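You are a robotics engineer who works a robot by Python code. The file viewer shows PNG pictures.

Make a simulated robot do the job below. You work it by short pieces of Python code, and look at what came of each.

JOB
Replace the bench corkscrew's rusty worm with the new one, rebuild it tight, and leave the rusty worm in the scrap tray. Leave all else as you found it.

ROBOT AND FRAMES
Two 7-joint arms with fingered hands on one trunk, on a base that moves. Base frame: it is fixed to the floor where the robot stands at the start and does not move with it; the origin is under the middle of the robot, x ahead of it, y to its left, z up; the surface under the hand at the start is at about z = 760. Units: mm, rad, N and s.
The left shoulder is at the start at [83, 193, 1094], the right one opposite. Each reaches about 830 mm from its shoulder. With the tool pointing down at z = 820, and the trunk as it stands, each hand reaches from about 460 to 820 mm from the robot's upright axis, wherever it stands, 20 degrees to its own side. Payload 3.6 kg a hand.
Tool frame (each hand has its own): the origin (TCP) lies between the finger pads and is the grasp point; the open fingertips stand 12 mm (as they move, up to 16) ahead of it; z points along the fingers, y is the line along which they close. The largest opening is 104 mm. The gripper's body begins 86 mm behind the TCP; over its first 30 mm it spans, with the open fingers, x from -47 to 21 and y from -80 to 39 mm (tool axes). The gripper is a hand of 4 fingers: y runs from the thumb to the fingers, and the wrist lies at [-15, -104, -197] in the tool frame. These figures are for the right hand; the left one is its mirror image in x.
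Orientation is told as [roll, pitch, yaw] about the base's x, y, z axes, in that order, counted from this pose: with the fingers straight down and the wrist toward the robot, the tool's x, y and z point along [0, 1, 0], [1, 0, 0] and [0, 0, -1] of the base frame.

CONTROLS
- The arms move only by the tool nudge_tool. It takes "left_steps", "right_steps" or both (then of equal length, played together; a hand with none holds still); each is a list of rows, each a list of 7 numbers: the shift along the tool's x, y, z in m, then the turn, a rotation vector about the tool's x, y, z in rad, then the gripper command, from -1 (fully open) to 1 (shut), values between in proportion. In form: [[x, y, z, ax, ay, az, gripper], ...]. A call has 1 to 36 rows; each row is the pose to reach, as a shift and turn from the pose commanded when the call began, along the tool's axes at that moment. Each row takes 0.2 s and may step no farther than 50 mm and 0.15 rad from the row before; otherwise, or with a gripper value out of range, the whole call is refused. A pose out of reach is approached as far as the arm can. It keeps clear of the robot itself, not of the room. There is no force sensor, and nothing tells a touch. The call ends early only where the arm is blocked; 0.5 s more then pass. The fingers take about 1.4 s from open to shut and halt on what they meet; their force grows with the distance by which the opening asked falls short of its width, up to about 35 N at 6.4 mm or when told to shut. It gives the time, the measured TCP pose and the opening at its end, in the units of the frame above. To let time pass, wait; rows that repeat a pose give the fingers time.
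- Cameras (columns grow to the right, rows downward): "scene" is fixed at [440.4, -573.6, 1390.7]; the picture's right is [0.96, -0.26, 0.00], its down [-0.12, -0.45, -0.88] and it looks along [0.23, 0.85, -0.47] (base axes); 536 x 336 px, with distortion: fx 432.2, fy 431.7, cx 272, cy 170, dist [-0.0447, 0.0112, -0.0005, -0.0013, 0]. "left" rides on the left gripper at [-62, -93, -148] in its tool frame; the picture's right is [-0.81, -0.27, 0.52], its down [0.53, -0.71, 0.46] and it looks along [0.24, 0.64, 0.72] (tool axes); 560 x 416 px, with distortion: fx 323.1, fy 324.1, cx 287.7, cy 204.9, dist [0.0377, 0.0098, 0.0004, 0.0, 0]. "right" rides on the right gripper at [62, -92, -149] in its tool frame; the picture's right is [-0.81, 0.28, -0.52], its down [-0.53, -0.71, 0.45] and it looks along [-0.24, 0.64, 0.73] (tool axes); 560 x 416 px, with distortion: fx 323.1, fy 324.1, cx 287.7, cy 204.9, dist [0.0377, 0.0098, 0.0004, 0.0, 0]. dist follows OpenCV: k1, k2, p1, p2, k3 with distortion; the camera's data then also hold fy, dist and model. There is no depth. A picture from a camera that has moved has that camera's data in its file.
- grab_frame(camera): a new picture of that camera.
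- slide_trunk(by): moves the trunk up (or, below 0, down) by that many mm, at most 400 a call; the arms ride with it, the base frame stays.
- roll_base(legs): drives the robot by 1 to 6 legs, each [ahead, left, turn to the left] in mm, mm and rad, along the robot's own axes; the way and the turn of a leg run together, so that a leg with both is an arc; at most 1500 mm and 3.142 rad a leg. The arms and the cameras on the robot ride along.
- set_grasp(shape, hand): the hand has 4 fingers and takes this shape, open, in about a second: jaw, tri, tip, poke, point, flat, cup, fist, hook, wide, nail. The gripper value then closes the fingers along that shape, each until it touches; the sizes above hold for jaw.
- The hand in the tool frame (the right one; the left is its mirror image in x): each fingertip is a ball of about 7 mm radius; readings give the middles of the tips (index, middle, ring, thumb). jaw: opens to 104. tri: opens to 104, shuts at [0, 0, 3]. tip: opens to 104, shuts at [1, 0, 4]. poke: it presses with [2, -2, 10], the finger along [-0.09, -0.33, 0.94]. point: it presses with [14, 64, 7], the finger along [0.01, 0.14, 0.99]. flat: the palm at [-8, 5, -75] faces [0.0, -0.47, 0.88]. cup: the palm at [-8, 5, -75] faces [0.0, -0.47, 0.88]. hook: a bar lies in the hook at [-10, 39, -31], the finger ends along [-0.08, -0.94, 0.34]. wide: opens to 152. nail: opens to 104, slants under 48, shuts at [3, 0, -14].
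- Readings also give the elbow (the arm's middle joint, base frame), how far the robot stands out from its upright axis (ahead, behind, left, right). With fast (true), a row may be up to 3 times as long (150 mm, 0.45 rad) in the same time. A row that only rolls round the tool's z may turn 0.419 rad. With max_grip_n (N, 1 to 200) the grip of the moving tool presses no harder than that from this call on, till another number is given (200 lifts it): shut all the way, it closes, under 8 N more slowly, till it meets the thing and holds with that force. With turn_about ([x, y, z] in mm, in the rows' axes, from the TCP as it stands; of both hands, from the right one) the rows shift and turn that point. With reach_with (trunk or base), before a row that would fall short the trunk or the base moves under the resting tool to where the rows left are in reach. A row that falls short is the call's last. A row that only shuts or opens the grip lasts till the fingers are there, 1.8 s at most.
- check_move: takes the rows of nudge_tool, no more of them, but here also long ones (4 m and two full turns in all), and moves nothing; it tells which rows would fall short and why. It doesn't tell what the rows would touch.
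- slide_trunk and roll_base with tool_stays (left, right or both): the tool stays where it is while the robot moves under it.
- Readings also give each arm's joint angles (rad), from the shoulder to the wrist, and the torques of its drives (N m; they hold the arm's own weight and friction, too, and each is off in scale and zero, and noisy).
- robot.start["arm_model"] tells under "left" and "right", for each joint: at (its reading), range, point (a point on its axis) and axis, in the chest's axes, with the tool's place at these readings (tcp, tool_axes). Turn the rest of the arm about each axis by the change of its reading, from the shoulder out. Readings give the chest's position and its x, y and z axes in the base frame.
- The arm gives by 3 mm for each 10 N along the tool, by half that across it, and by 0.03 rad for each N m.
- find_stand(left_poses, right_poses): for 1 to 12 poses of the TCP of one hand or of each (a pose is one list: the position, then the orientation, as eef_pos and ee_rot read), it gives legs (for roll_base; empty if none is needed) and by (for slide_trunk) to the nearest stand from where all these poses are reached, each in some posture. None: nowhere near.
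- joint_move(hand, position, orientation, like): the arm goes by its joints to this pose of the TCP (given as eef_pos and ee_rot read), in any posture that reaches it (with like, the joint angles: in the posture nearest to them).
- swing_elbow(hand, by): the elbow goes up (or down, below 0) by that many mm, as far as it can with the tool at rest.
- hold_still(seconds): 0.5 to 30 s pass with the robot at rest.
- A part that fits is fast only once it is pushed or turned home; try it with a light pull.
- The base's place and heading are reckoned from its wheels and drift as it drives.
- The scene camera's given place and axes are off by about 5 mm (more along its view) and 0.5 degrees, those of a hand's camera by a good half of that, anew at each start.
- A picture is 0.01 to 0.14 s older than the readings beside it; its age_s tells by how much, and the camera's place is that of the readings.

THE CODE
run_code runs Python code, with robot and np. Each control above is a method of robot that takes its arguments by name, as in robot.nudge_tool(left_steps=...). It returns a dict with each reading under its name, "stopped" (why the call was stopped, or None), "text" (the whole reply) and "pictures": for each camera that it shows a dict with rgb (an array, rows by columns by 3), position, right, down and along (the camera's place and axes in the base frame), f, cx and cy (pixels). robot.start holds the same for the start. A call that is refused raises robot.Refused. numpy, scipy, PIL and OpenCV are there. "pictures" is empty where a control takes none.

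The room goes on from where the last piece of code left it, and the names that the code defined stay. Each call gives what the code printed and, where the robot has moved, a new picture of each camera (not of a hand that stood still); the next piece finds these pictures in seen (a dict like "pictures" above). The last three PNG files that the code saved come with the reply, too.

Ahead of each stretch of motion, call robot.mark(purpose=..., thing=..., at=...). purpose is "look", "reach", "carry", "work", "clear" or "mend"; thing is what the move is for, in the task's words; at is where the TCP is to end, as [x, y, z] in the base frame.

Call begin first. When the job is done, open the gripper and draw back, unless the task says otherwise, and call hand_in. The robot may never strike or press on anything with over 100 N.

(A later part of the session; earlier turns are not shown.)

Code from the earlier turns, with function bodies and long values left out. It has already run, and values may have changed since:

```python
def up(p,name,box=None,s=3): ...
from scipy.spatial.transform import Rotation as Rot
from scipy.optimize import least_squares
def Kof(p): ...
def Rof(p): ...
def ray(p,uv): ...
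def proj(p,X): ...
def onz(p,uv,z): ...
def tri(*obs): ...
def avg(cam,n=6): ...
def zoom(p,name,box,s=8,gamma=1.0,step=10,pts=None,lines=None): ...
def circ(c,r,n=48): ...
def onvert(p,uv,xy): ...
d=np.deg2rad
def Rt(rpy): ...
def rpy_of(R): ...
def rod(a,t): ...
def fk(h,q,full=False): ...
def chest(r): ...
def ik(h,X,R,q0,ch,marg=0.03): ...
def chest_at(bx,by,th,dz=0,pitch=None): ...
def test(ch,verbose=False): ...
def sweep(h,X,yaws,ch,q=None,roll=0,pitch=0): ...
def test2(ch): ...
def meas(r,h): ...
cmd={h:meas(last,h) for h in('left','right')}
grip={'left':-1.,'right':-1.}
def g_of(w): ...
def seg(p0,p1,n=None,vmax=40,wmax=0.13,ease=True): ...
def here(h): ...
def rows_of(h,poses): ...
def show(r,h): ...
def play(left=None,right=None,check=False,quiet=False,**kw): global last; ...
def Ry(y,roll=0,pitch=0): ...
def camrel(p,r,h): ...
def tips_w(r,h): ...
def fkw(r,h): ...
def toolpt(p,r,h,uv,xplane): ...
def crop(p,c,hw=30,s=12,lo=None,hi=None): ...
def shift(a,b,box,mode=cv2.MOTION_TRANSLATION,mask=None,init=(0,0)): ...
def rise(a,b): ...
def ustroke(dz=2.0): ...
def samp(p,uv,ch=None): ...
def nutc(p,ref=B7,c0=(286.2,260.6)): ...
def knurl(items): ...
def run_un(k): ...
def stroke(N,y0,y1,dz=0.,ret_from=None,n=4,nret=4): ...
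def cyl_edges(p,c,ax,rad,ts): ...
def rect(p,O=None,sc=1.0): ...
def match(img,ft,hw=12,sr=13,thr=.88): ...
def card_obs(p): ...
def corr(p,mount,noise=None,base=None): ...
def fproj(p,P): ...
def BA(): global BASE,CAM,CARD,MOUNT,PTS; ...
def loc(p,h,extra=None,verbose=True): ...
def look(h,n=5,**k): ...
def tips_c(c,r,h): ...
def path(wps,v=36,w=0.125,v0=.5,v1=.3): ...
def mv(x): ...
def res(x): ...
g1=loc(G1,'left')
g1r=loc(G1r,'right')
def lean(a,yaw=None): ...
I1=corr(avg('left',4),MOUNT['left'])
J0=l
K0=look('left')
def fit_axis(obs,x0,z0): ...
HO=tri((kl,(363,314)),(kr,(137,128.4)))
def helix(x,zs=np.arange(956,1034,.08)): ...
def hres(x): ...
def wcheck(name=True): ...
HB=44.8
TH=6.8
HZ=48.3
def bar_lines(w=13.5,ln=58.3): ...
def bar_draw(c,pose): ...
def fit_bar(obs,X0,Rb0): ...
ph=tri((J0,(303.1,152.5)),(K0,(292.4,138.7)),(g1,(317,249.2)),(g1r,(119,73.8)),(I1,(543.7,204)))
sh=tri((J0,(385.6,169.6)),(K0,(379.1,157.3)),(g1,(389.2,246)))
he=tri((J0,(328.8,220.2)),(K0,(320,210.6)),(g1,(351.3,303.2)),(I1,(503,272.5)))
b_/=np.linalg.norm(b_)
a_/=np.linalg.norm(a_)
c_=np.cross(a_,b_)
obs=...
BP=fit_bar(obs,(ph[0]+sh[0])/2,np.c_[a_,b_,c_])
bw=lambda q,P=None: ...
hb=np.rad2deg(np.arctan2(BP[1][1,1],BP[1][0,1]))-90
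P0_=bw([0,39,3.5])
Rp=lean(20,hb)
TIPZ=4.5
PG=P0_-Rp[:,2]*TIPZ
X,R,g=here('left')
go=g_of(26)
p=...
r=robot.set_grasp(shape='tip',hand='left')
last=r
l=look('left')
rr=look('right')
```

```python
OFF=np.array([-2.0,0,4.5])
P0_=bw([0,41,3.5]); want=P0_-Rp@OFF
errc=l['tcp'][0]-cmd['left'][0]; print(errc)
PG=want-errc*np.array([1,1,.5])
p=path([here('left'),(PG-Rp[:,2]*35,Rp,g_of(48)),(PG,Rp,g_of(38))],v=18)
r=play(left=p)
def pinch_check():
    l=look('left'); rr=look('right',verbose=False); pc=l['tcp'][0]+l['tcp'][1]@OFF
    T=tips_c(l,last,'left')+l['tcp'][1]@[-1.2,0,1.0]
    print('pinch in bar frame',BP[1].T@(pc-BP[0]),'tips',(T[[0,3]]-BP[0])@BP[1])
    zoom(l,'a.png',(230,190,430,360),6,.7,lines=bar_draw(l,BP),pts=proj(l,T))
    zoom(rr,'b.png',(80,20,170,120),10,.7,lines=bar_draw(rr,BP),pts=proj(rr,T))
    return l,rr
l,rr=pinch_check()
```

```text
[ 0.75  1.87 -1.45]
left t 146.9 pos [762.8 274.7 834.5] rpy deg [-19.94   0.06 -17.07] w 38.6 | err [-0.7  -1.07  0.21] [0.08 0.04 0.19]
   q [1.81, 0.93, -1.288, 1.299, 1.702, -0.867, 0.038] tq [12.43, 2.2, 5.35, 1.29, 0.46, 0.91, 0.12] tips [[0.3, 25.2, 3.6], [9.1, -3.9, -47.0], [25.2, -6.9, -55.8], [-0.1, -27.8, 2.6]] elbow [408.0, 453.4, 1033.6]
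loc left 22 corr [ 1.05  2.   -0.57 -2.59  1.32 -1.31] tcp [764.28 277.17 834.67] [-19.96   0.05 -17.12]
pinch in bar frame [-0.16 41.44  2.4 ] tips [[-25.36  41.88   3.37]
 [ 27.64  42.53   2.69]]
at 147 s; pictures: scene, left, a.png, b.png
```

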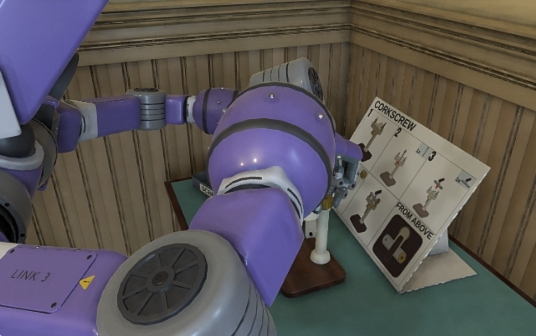

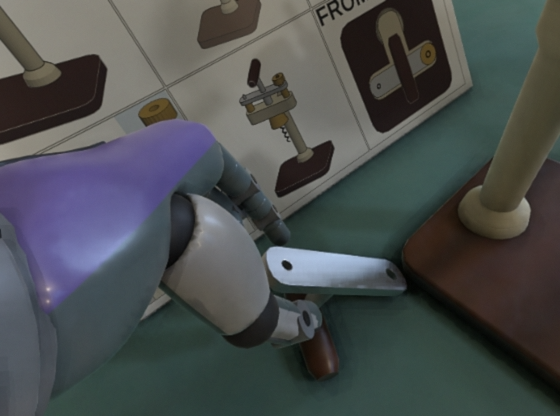

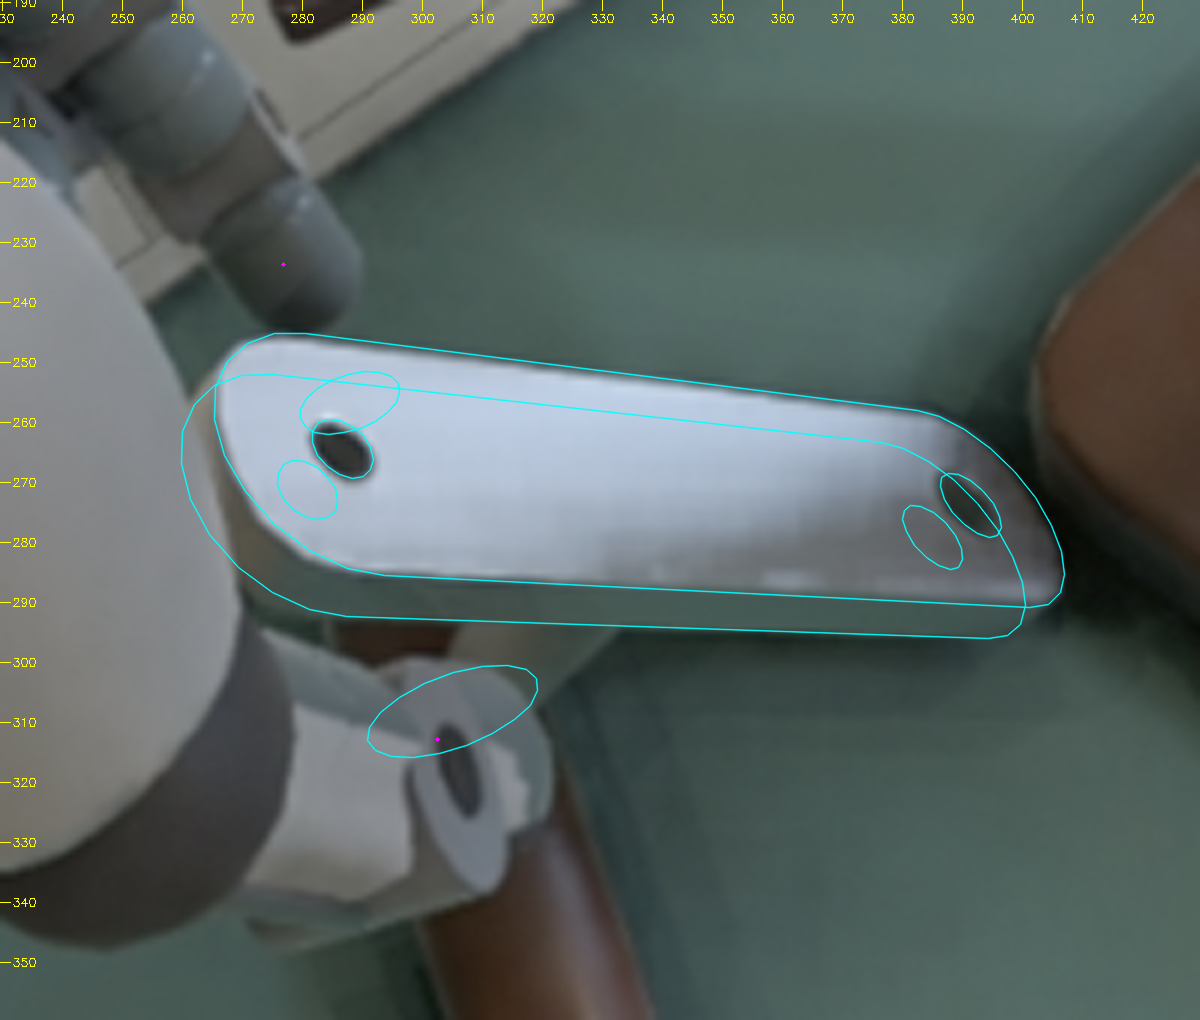

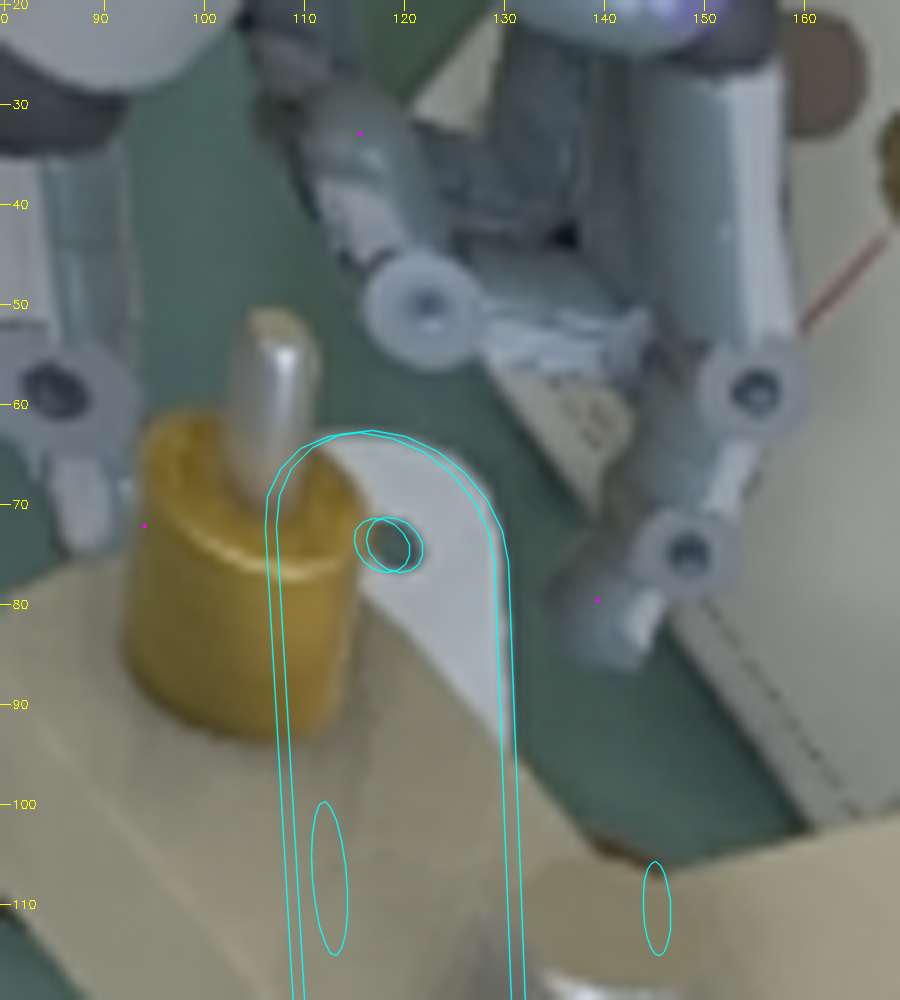

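```python
PG=cmd['left'][0]+[-.1,-.4,-1.0]
r=play(left=[(PG,Rp,g_of(33)),(PG,Rp,1.)],max_grip_n=15)
l=look('left'); zoom(l,'a.png',(230,190,430,360),6,.7,lines=bar_draw(l,BP))
```

```text
left t 148.6 pos [763.1 275.  832.6] rpy deg [-19.94   0.06 -17.07] w 22.1 | err [-0.3  -0.37 -0.69] [0.08 0.04 0.19]
   q [1.806, 0.929, -1.288, 1.297, 1.702, -0.866, 0.037] tq [12.41, 2.07, 5.66, 1.01, 0.5, 0.96, 0.08] tips [[-0.2, 16.9, 4.6], [9.8, -3.6, -52.5], [25.4, -6.7, -60.2], [0.1, -18.7, 2.9]] elbow [406.1, 452.8, 1035.2]
loc left 22 corr [ 0.26  2.68 -0.37 -0.15  1.78 -2.01] tcp [764.27 277.27 833.25] [-19.98   0.13 -17.12]
at 149 s; pictures: scene, left, a.png
```

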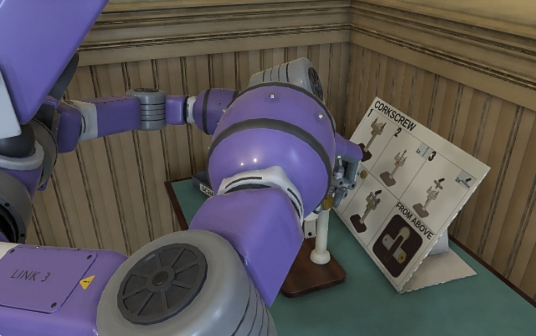

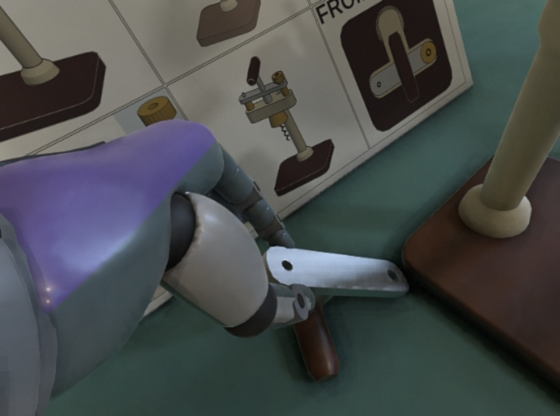

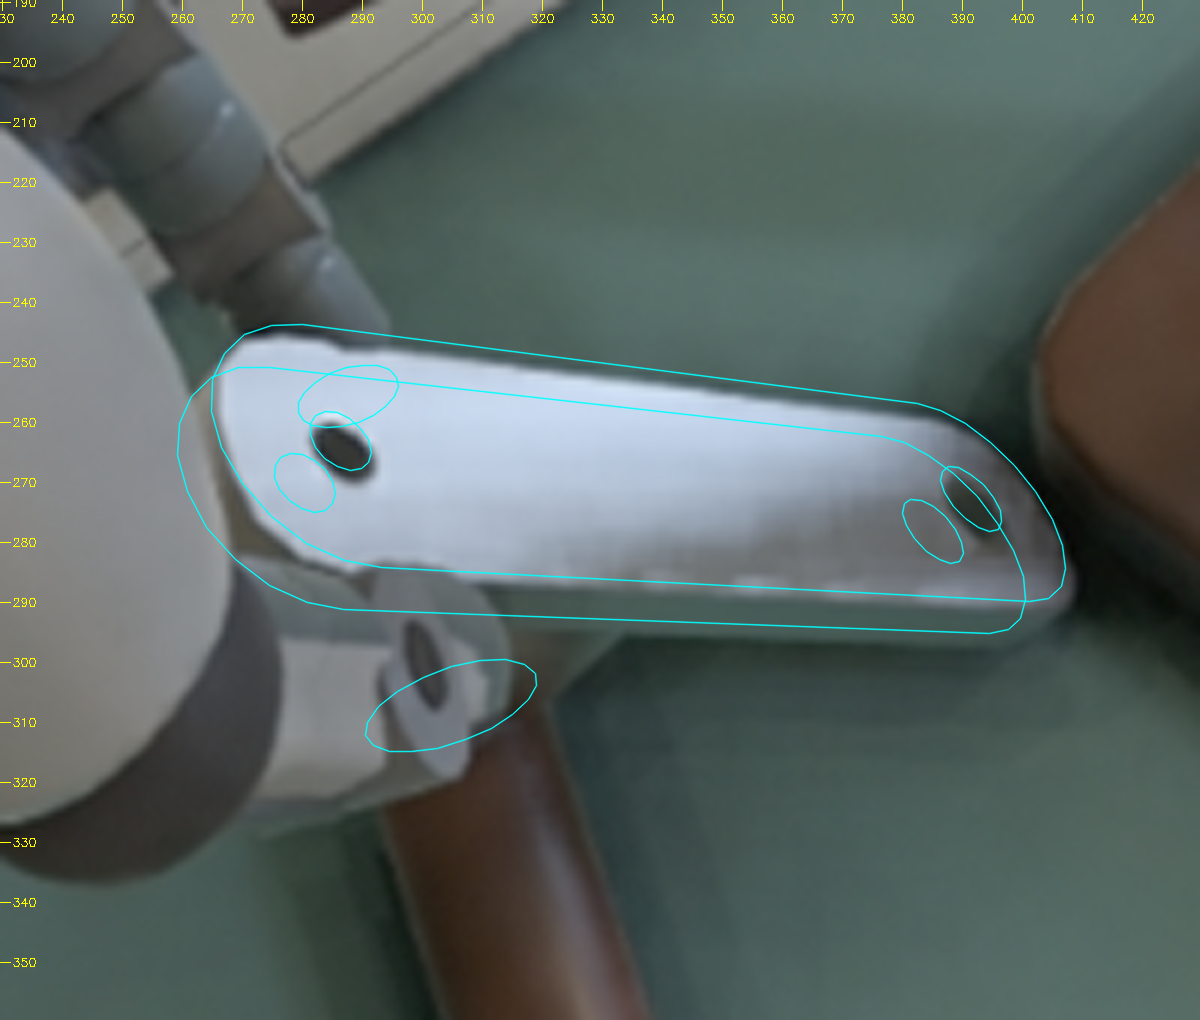

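```python
PC=cmd['left'][0]+Rp@OFF     # commanded pinch point
def pp(Pc,a,yaw): 
    R=lean(a,yaw); return (np.array(Pc,float)-R@OFF,R,1.)
e_=np.array([np.cos(d(hb+90)),np.sin(d(hb+90)),0])
p=[pp(PC+e_*s_+[0,0,z],a,hb) for s_,z,a in((0,3,20),(1,8,19),(2,14,17),(4,20,15),(6,25,13),(8,30,11),(10,35,9),(12,40,7))]
r=play(left=p,max_grip_n=15); PC1=PC+e_*12+[0,0,40]
M1=look('left'); M1r=look('right',verbose=False)
zoom(M1,'a.png',(230,190,460,416),5,.7)
zoom(M1r,'b.png',(60,0,200,140),7,.7)
```

```text
left t 150.7 pos [765.8 285.2 874.5] rpy deg [ -6.93   0.11 -17.36] w 19.4 | err [-0.9  -0.78  0.53] [ 0.1   0.09 -0.1 ]
   q [1.937, 0.949, -1.339, 1.431, 1.44, -0.96, 0.206] tq [13.27, 0.19, 5.81, 1.14, 0.09, 1.13, 0.21] tips [[-1.4, 17.0, 4.0], [7.7, -1.7, -59.1], [24.9, -4.5, -67.0], [0.1, -18.7, 2.9]] elbow [406.5, 456.9, 1059.8]
loc left 26 corr [-1.01  1.4   0.04 -1.08  1.45 -1.25] tcp [768.27 287.53 874.07] [ -7.04   0.05 -17.41]
at 151 s; pictures: scene, left, a.png, b.png
```

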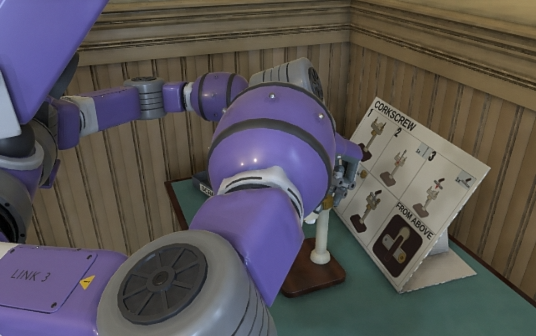

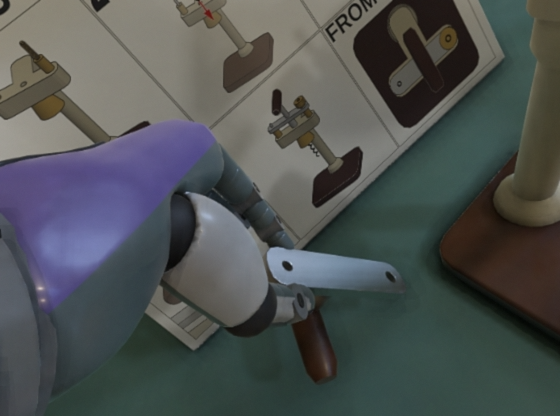

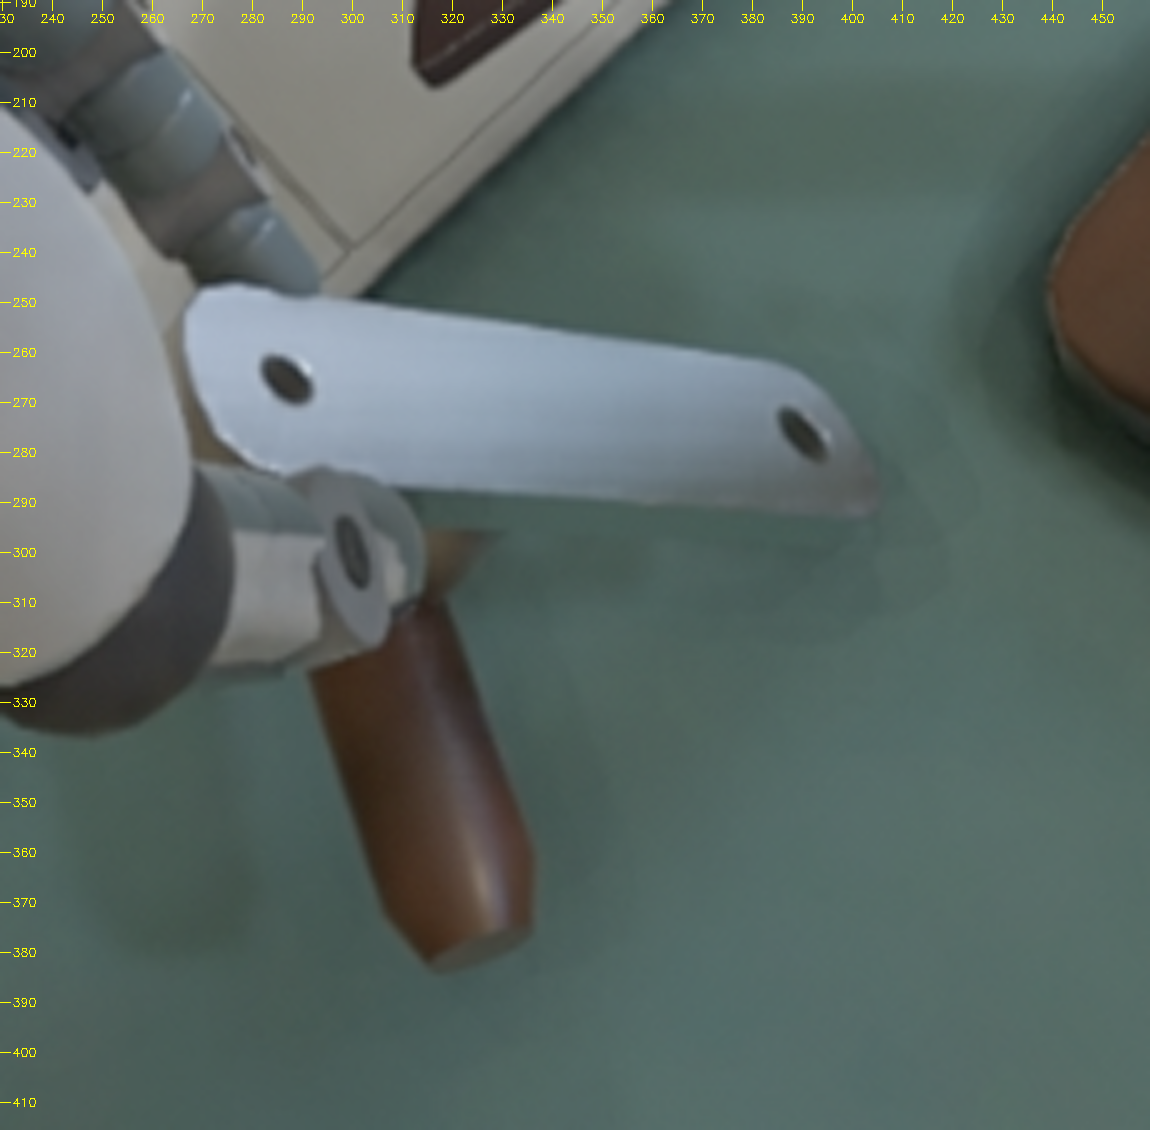

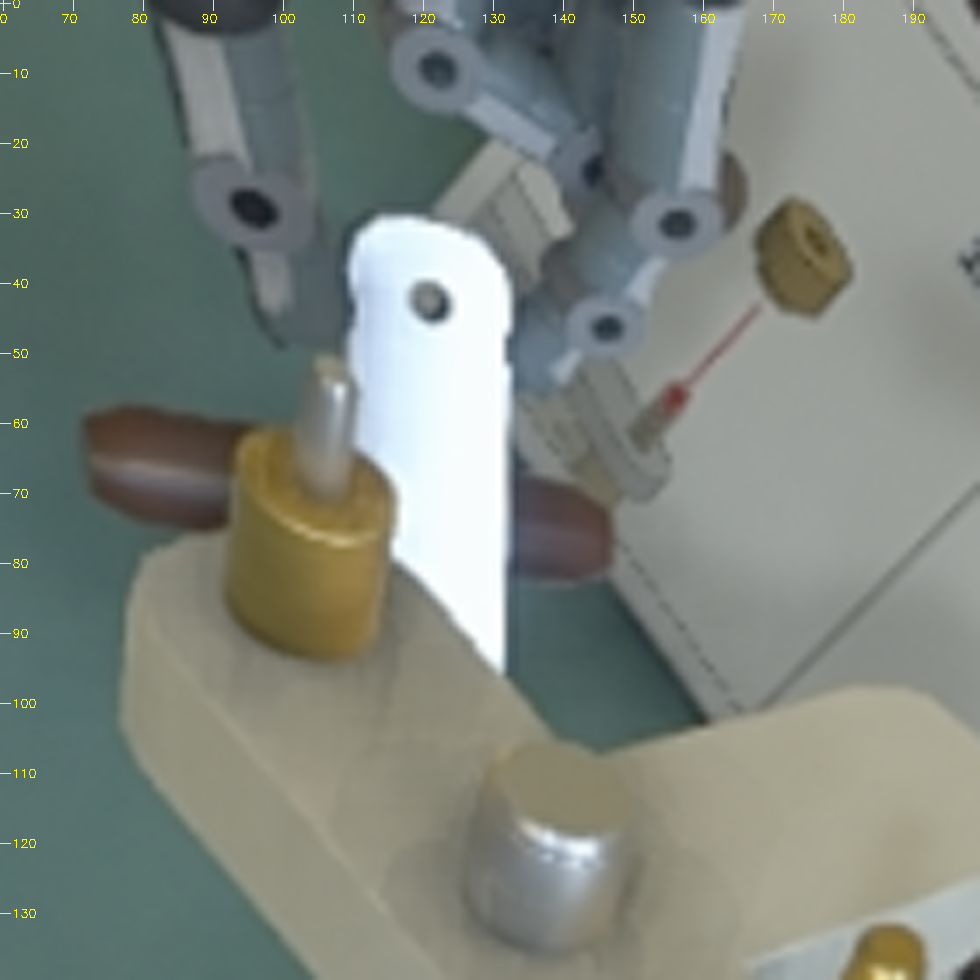

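```python
PSI=-52; e2=np.array([np.cos(d(PSI+90)),np.sin(d(PSI+90)),0]); TZ=758.7
FP=np.array([737,380,TZ+9]); SP=np.r_[(FP+99*e2)[:2],TZ]
def arcP(al): # pinch point with the stud end resting at SP, plate al degrees from the vertical
    return SP-e2*(99.3*np.sin(d(al)))+[0,0,99.3*np.cos(d(al))+3.5*np.sin(d(al))]
print([arcP(a).round(1) for a in(19,30,60,87)])
p=path([pp(PC1,7,hb),pp([775,335,875],-15,-32),pp([785,395,872],-36,-47),pp(arcP(19)+[0,0,9],-45,PSI)],v=22,w=.1)
print([q[0].round().tolist() for q in p])
play(left=p+[pp(arcP(a),-45,PSI) for a in range(19,90,10)],check=True)
r=play(left=p,max_grip_n=15)
M2=look('left')
zoom(M2,'a.png',(230,190,460,416),5,.7)
```

```text
[array([789.5, 421. , 853.7]), array([775.9, 410.4, 846.4]), array([747.2, 388. , 811.4]), array([736.9, 379.9, 767.4])]
[[768.0, 292.0, 875.0], [769.0, 301.0, 877.0], [771.0, 311.0, 878.0], [773.0, 322.0, 879.0], [775.0, 333.0, 880.0], [777.0, 345.0, 880.0], [779.0, 357.0, 879.0], [781.0, 370.0, 879.0], [783.0, 383.0, 878.0], [784.0, 396.0, 877.0], [786.0, 406.0, 874.0], [787.0, 414.0, 870.0], [788.0, 420.0, 867.0]]
21 rows: every row is in reach
left fingertips at the last pose, as now bent (base frame): [[747.0, 367.0, 765.0], [705.0, 358.0, 816.0], [709.0, 364.0, 832.0], [725.0, 394.0, 766.0]]
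left t 153.8 pos [786.9 420.4 867.3] rpy deg [ 45.09   0.11 -52.02] w 19.4 | err [-1.24  0.44 -0.03] [ 0.15 -0.   -0.02]
   q [1.866, 1.19, -1.44, 1.564, 1.082, -0.511, -0.564] tq [11.36, 1.83, 6.3, 0.67, -0.23, 1.37, 0.06] tips [[-1.4, 17.0, 4.0], [7.7, -1.7, -59.1], [24.9, -4.5, -67.0], [-1.2, -18.6, 2.9]] elbow [342.4, 499.7, 1056.2]
loc left 25 corr [-1.61  0.33  1.69 -1.51  3.66 -1.04] tcp [787.55 419.66 867.7 ] [ 45.07   0.09 -51.98]
at 154 s; pictures: scene, left, a.png
```

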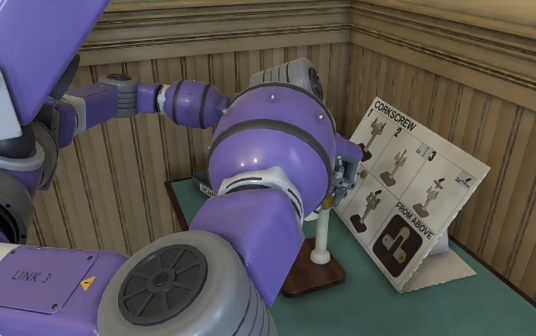

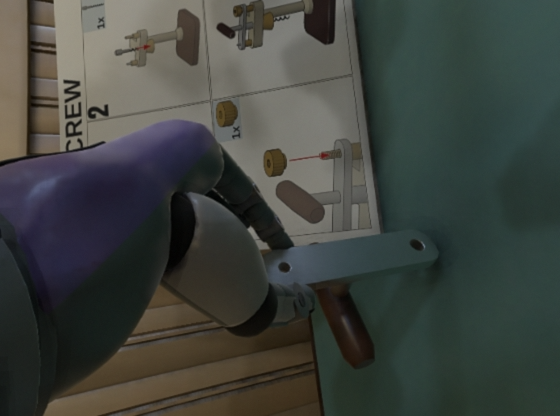

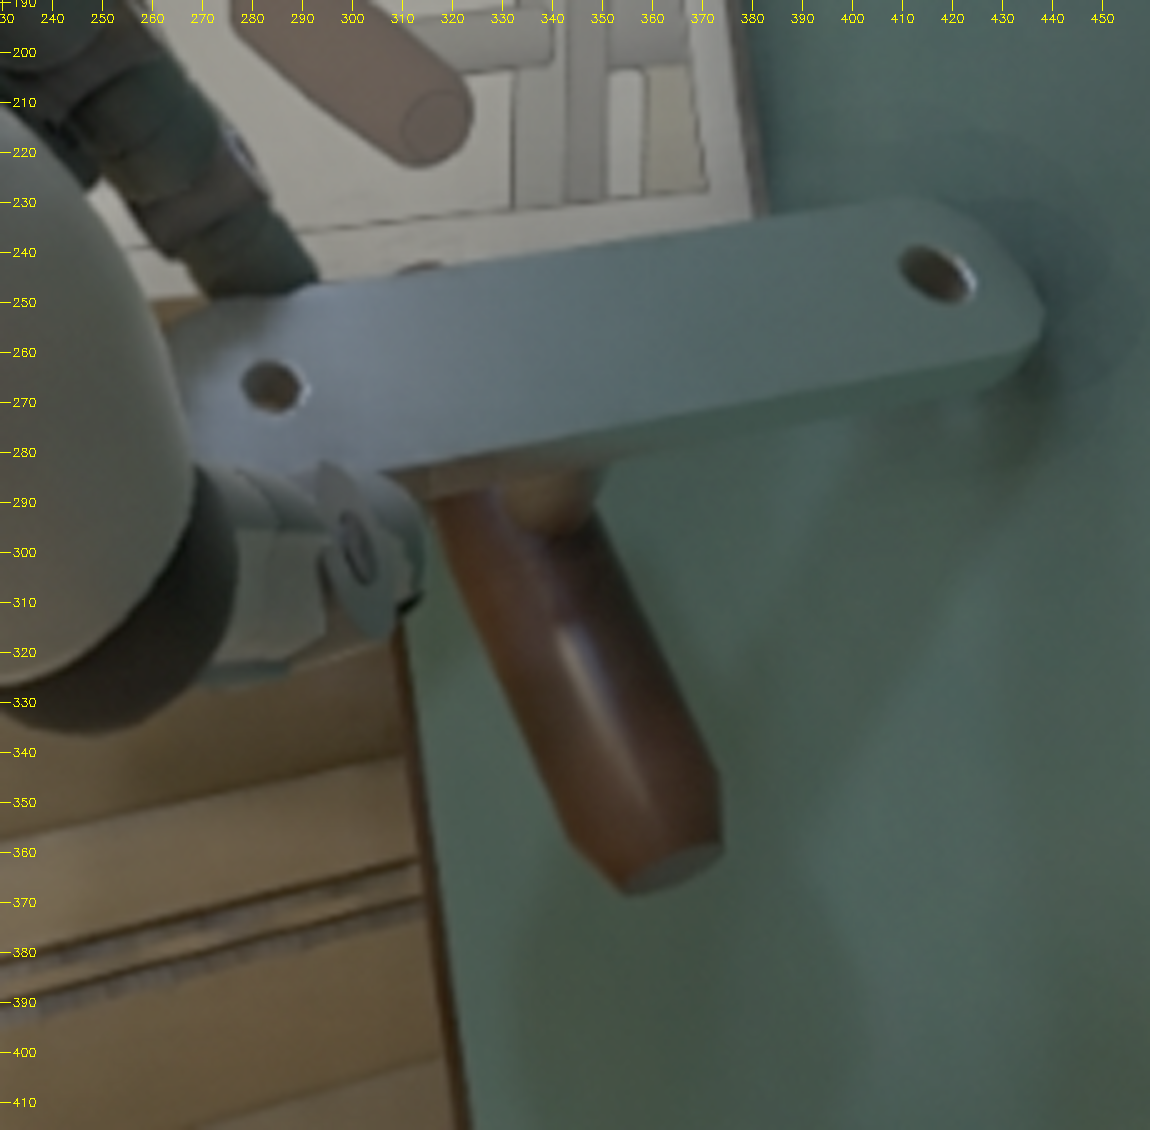

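```python
Rrel=M1['tcp'][1].T@BP[1]
def fit1(c,uvs,guess,pts=([0,HB,0],[0,-HB,0],[44.8,0,HZ]),prior=None):
    obs=[(c,q,uv) for q,uv in zip(pts,uvs)]
    X0,Rb0=guess
    def po(x): return X0+x[:3],Rot.from_rotvec(x[3:]/100).as_matrix()@Rb0
    def res(x):
        X,R=po(x); o=[(fproj(c,X+R@np.array(q,float))[0]-uv)/.3 for c,q,uv in obs]
        if prior is not None: o.append((X+R@np.array(prior[0],float)-prior[1])/prior[2])
        return np.concatenate(o)
    s=least_squares(res,np.zeros(6)); print('res',s.fun.round(1)); return po(s.x)
bb=np.array([0,0,1.]); cc_=e2; aa=np.cross(bb,cc_); pc=M2['tcp'][0]+M2['tcp'][1]@OFF
BP2=fit1(M2,[(284,267),(416.7,244.3),(364,363.3)],(pc-41*bb,np.c_[aa,bb,cc_]),prior=([0,41,3.5],pc,2.))
print(BP2,pc,'stud end',bw([0,-58,0],BP2),bw([0,-58,TH],BP2),'angle from vertical',np.rad2deg(np.arcsin(-BP2[1][:,1]@e2)))
zoom(M2,'a.png',(230,190,460,416),5,.7,lines=bar_draw(M2,BP2))
```

```text
res [-0.1 -0.1 -0.1  0.3  0.2 -0.2 -0.7  0.7  0.3]
(array([783.62, 417.96, 822.92]), array([[-0.64,  0.03,  0.77],
       [ 0.77,  0.05,  0.64],
       [-0.01,  1.  , -0.05]])) [788.94 420.76 863.11] stud end [781.76 415.29 765.01] [786.99 419.63 764.64] angle from vertical -3.070488532737351
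at 154 s; pictures: a.png
```

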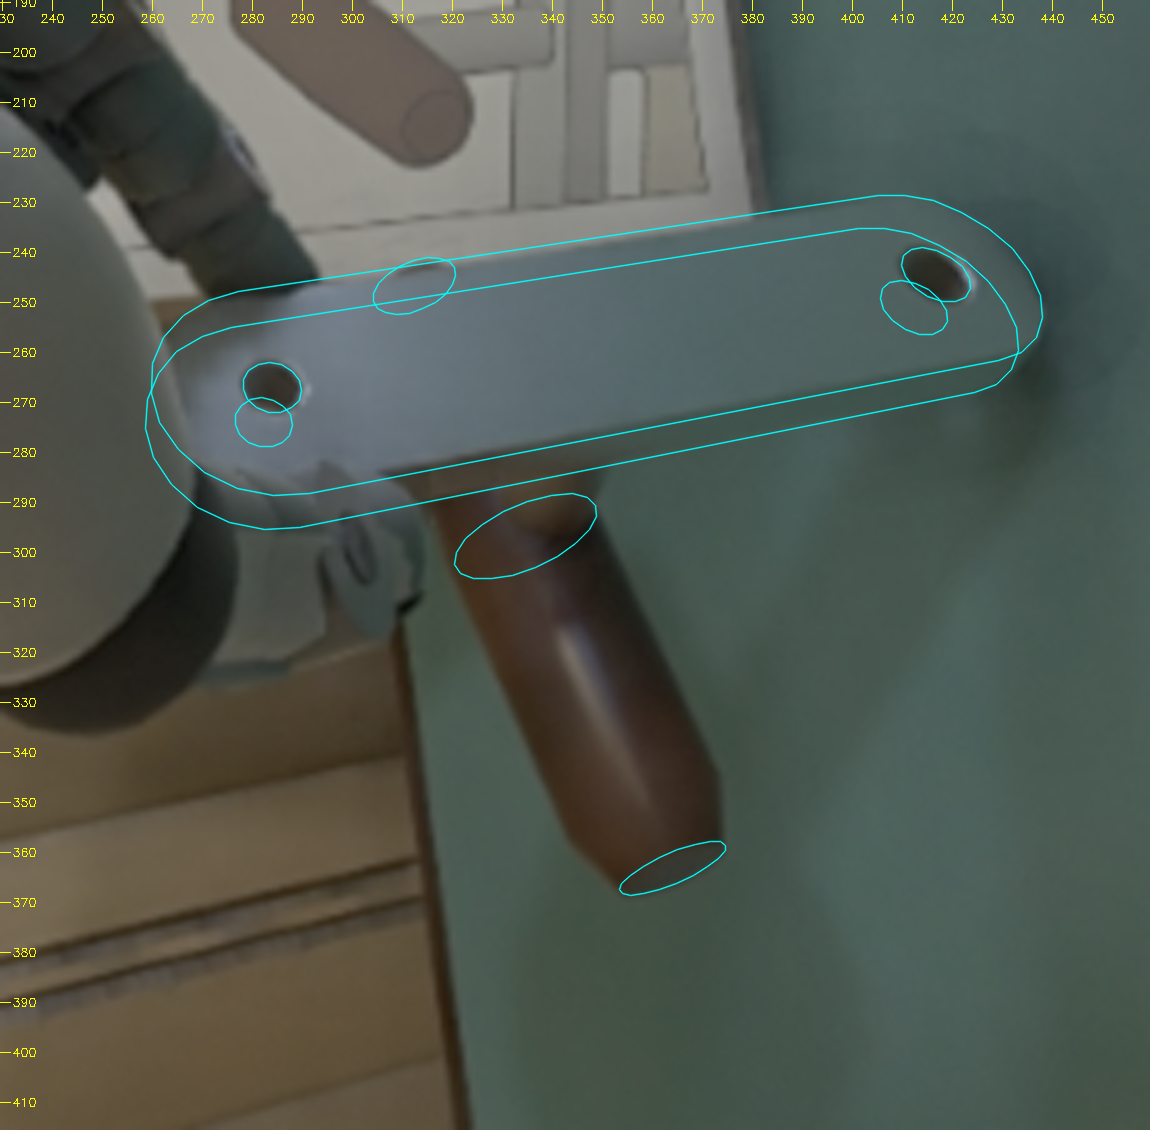

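```python
errp=pc-(cmd['left'][0]+cmd['left'][1]@OFF); print(errp)
ST=np.array([829,476,0.]); SP=np.r_[(ST-30*e2+27*e2)[:2],TZ]
cur=cmd['left'][0]+cmd['left'][1]@OFF
p=path([pp(cur,-45,PSI),pp([812,455,864],-45,PSI),pp(ST+[0,0,861],-45,PSI)],v=16,v0=.4)
p+=[pp(ST-e2*s_+[0,0,z-errp[2]],-45,PSI) for s_,z in((1,858.8),(5,857.3),(12,856.3),(21,855.4),(31,854.2))]
p+=[pp(arcP(a)-e2*(a-16)*.05-[0,0,errp[2]],-45,PSI) for a in(24,32,40)]
print([(q[0]+q[1]@OFF).round(1).tolist() for q in p]); play(left=p,check=True)
r=play(left=p,max_grip_n=15)
M3=look('left')
zoom(M3,'a.png',(200,130,480,416),4,.7,step=20)
```

```text
[-0.6  -0.29  0.38]
[[793.3, 427.4, 863.3], [799.2, 436.6, 863.8], [806.9, 448.0, 864.0], [814.3, 458.1, 863.9], [820.6, 466.1, 863.0], [825.5, 472.0, 861.9], [829.0, 476.0, 861.0], [828.2, 475.4, 858.4], [825.1, 472.9, 856.9], [819.5, 468.6, 855.9], [812.5, 463.1, 855.0], [804.6, 456.9, 853.8], [794.5, 449.0, 850.5], [784.5, 441.3, 844.4], [775.4, 434.1, 836.6]]
15 rows: every row is in reach
left fingertips at the last pose, as now bent (base frame): [[786.0, 421.0, 838.0], [743.0, 413.0, 888.0], [748.0, 418.0, 905.0], [762.0, 449.0, 838.0]]
left t 157.3 pos [772.9 432.4 841.6] rpy deg [ 45.26  -0.11 -51.8 ] w 19.6 | err [-1.1  -0.63  0.36] [ 0.07 -0.28  0.2 ]
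   q [1.794, 1.225, -1.447, 1.574, 1.035, -0.431, -0.536] tq [9.06, 2.33, 4.9, 0.1, 0.01, 0.68, 0.14] tips [[-1.4, 17.0, 4.0], [7.7, -1.7, -59.1], [24.9, -4.5, -67.0], [0.8, -17.6, 3.1]] elbow [332.2, 502.7, 1053.9]
loc left 20 corr [-0.02  0.79  1.69 -2.41  2.36 -2.23] tcp [773.73 431.22 842.06] [ 45.29  -0.08 -51.94]
at 157 s; pictures: scene, left, a.png
```

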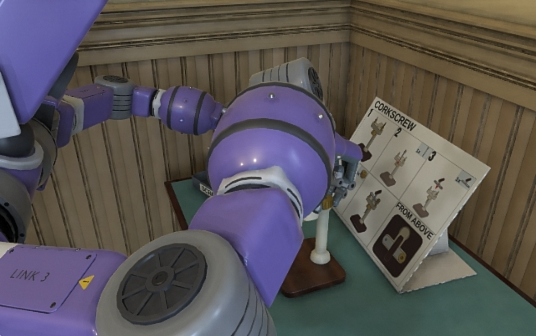

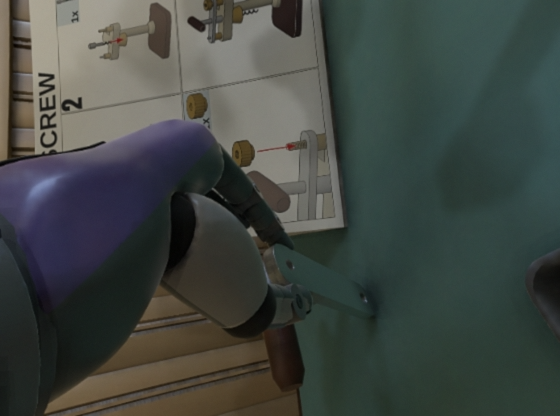

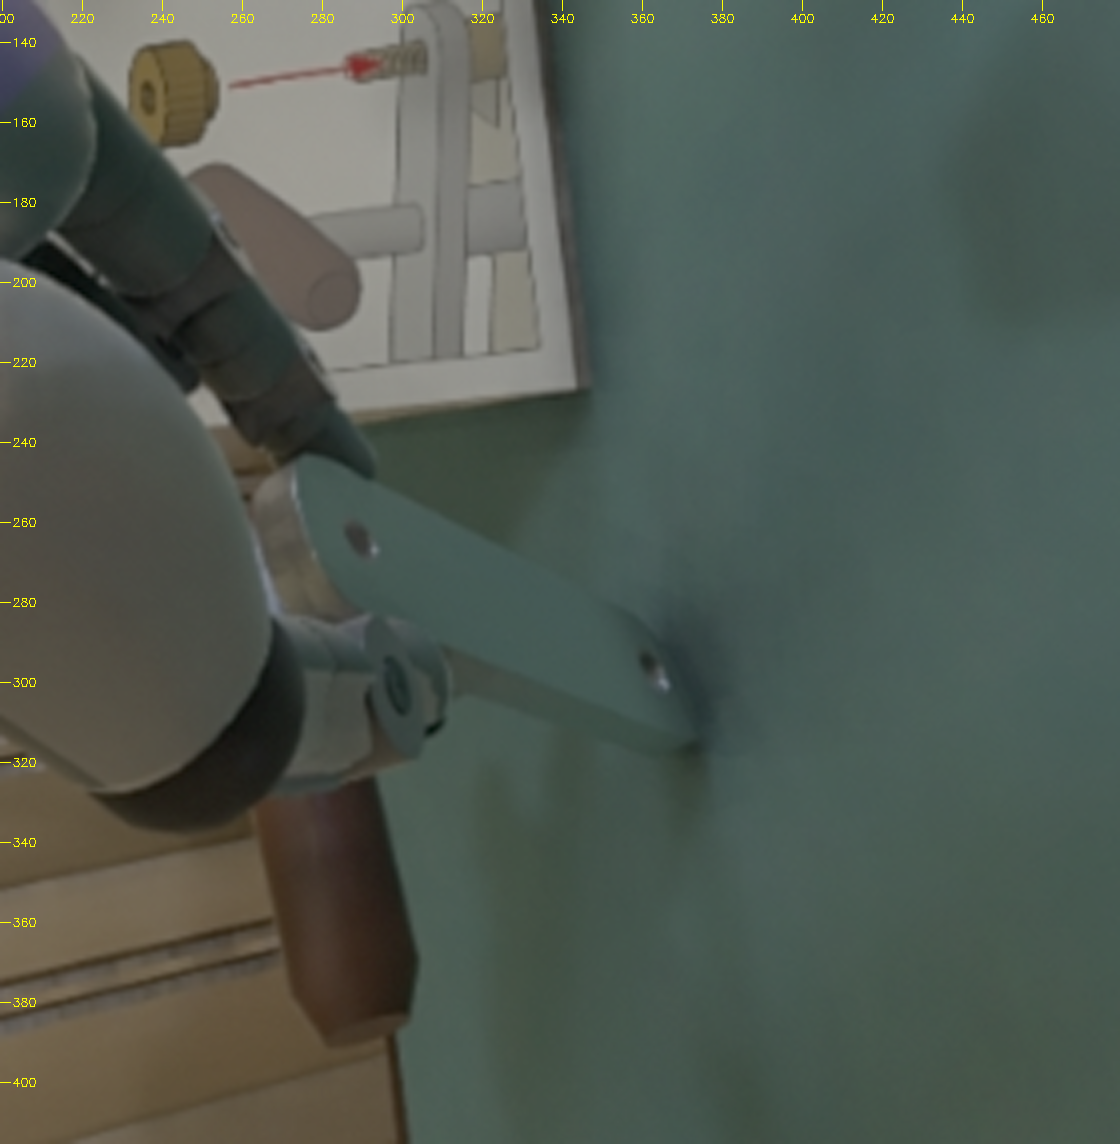

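```python
p=[pp(arcP(a)-e2*(a-16)*.05-[0,0,errp[2]],ln,PSI) for a,ln in((46,-45),(54,-45),(62,-44.5),(70,-44),(77,-43.5),(82,-43),(85.5,-43),(87,-43))]
print([(q[0]+q[1]@OFF).round(1).tolist() for q in p]); play(left=p,check=True)
r=play(left=p,max_grip_n=15)
M4=look('left')
zoom(M4,'a.png',(160,130,440,416),4,.6,step=20)
```

```text
[[769.2, 429.3, 829.8], [761.8, 423.5, 819.5], [755.7, 418.8, 808.0], [751.0, 415.0, 795.6], [748.0, 412.7, 784.1], [746.5, 411.6, 775.6], [745.9, 411.1, 769.6], [745.7, 410.9, 767.0]]
8 rows: every row is in reach
left fingertips at the last pose, as now bent (base frame): [[756.0, 398.0, 768.0], [715.0, 391.0, 820.0], [720.0, 397.0, 837.0], [734.0, 426.0, 770.0]]
left t 159.3 pos [742.8 409.5 771. ] rpy deg [ 43.2   -0.06 -51.8 ] w 20.1 | err [-1.63 -0.43 -0.67] [ 0.08 -0.19  0.2 ]
   q [1.627, 1.215, -1.447, 1.63, 0.693, -0.363, -0.201] tq [9.59, 4.92, 5.48, 1.25, -0.03, 0.89, 0.15] tips [[-1.4, 17.0, 4.0], [7.7, -1.7, -59.1], [24.9, -4.5, -67.0], [-0.7, -17.6, 3.1]] elbow [328.9, 503.9, 1030.7]
loc left 16 corr [-0.54 -0.94  0.02 -2.26  0.2  -0.77] tcp [744.84 407.58 771.43] [ 43.21  -0.13 -51.86]
at 159 s; pictures: scene, left, a.png
```

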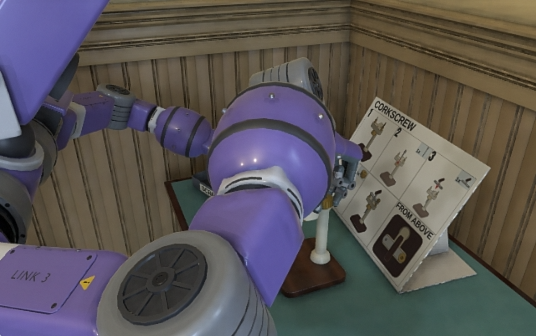

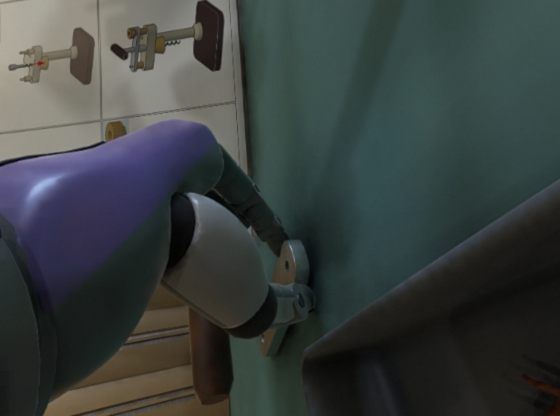

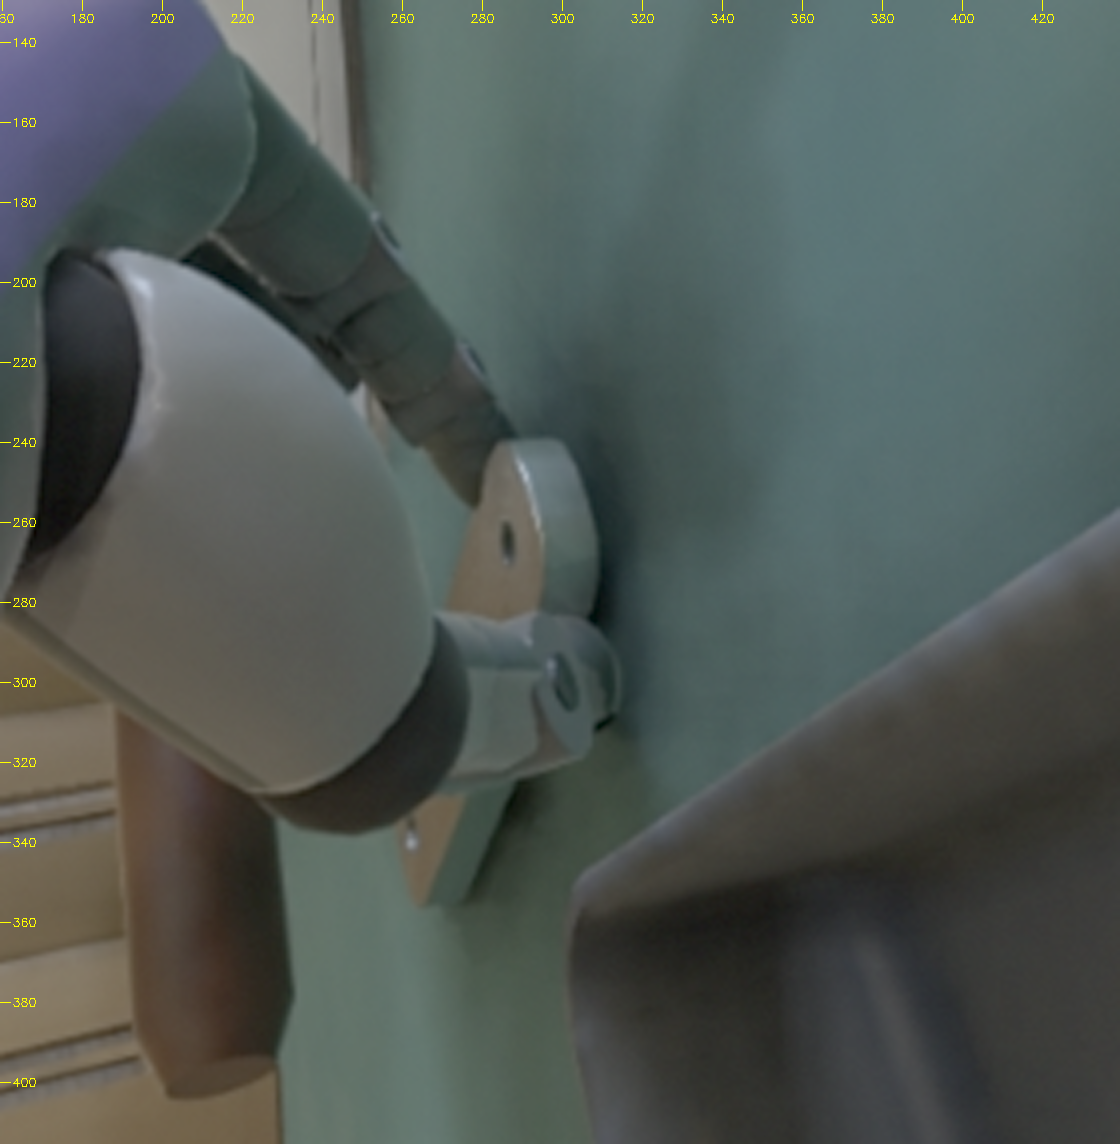

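```python
X,R,g=here('left'); go=g_of(35)
r=play(left=[(X,R,go)],max_grip_n=15)
M5=look('left')
hc=np.r_[(M4['tcp'][0]+M4['tcp'][1]@OFF+41*e2)[:2],TZ+HZ]; print(hc)
robot.mark(purpose='reach',thing="corkscrew's handle bar",at=[hc[0],hc[1],805.5])
p=path([here('left'),(X-e2*10+[0,0,28],R,go),(X-e2*8+[0,0,75],lean(-33,-40),g_of(60)),([hc[0]-12,hc[1]-10,885],lean(-14,0),g_of(90)),([hc[0],hc[1],880],Ry(38),-1.)],v=28,v0=.35)
print([q[0].round().tolist() for q in p]); play(left=p,check=True)
r=play(left=p)
r=robot.set_grasp(shape='tri',hand='left'); last=r; grip['left']=-1.; show(r,'left')
M6=look('left')
zoom(M5,'b.png',(160,130,440,416),3,.6,step=20)
zoom(M6,'a.png',(220,170,450,416),5,.7)
```

```text
left t 161.0 pos [742.7 409.6 770.6] rpy deg [ 43.09   0.06 -51.68] w 35.7 | err [-1.73 -0.33 -1.07] [ 0.1  -0.03  0.32]
   q [1.628, 1.215, -1.447, 1.628, 0.698, -0.361, -0.204] tq [9.13, 5.05, 4.97, 0.65, -0.06, 0.82, 0.13] tips [[-0.2, 23.1, 2.8], [8.3, -4.2, -48.3], [25.4, -7.0, -55.5], [-0.3, -22.7, 1.5]] elbow [328.9, 503.9, 1030.7]
loc left 16 corr [-0.73 -1.15  0.01 -2.24 -0.16 -0.84] tcp [744.69 407.55 771.14] [ 43.13  -0.16 -51.87]
[778.43 433.81 807.  ]
[[740.0, 406.0, 784.0], [737.0, 404.0, 804.0], [737.0, 404.0, 828.0], [738.0, 405.0, 842.0], [739.0, 406.0, 853.0], [743.0, 408.0, 862.0], [748.0, 411.0, 870.0], [753.0, 415.0, 877.0], [759.0, 419.0, 881.0], [764.0, 422.0, 884.0], [767.0, 424.0, 885.0], [770.0, 426.0, 885.0], [772.0, 428.0, 885.0], [774.0, 430.0, 884.0], [776.0, 432.0, 883.0], [777.0, 433.0, 882.0], [778.0, 433.0, 881.0], [778.0, 434.0, 880.0]]
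18 rows: every row is in reach
left fingertips at the last pose, as now bent (base frame): [[795.0, 448.0, 877.0], [769.0, 438.0, 928.0], [756.0, 449.0, 936.0], [759.0, 420.0, 878.0]]
left t 165.0 pos [777.8 434.4 880.3] rpy deg [-0.11  0.06 38.1 ] w 99.6 | err [-0.63  0.59  0.3 ] [-0.13 -0.03  0.1 ]
   q [1.906, 0.948, -1.251, 1.342, 0.848, -1.33, 1.077] tq [11.97, 1.26, 5.19, 0.94, -0.53, 0.64, 0.15] tips [[0.0, 56.2, 2.9], [7.4, -4.0, -46.9], [24.5, -6.3, -55.2], [0.3, -58.8, 2.3]] elbow [405.8, 457.8, 1055.6]
left t 165.9 pos [777.7 434.6 880.4] rpy deg [-0.06  0.   37.87] w 97.4 | err [-0.73  0.79  0.4 ] [-0.05 -0.04 -0.13]
   q [1.906, 0.948, -1.253, 1.342, 0.848, -1.328, 1.073] tq [12.41, 1.09, 5.1, 1.35, -0.68, 0.59, 0.15] tips [[-8.6, 58.0, 2.3], [8.8, 53.4, 5.3], [24.5, -6.3, -55.2], [0.3, -58.8, 2.3]] elbow [407.0, 458.3, 1057.9]
loc left 8 corr [-2.08  1.94 -0.87  1.62  0.59 -0.53] tcp [778.18 435.9  880.37] [ 0.15  0.01 37.95]
at 166 s; pictures: scene, left, b.png, a.png
```

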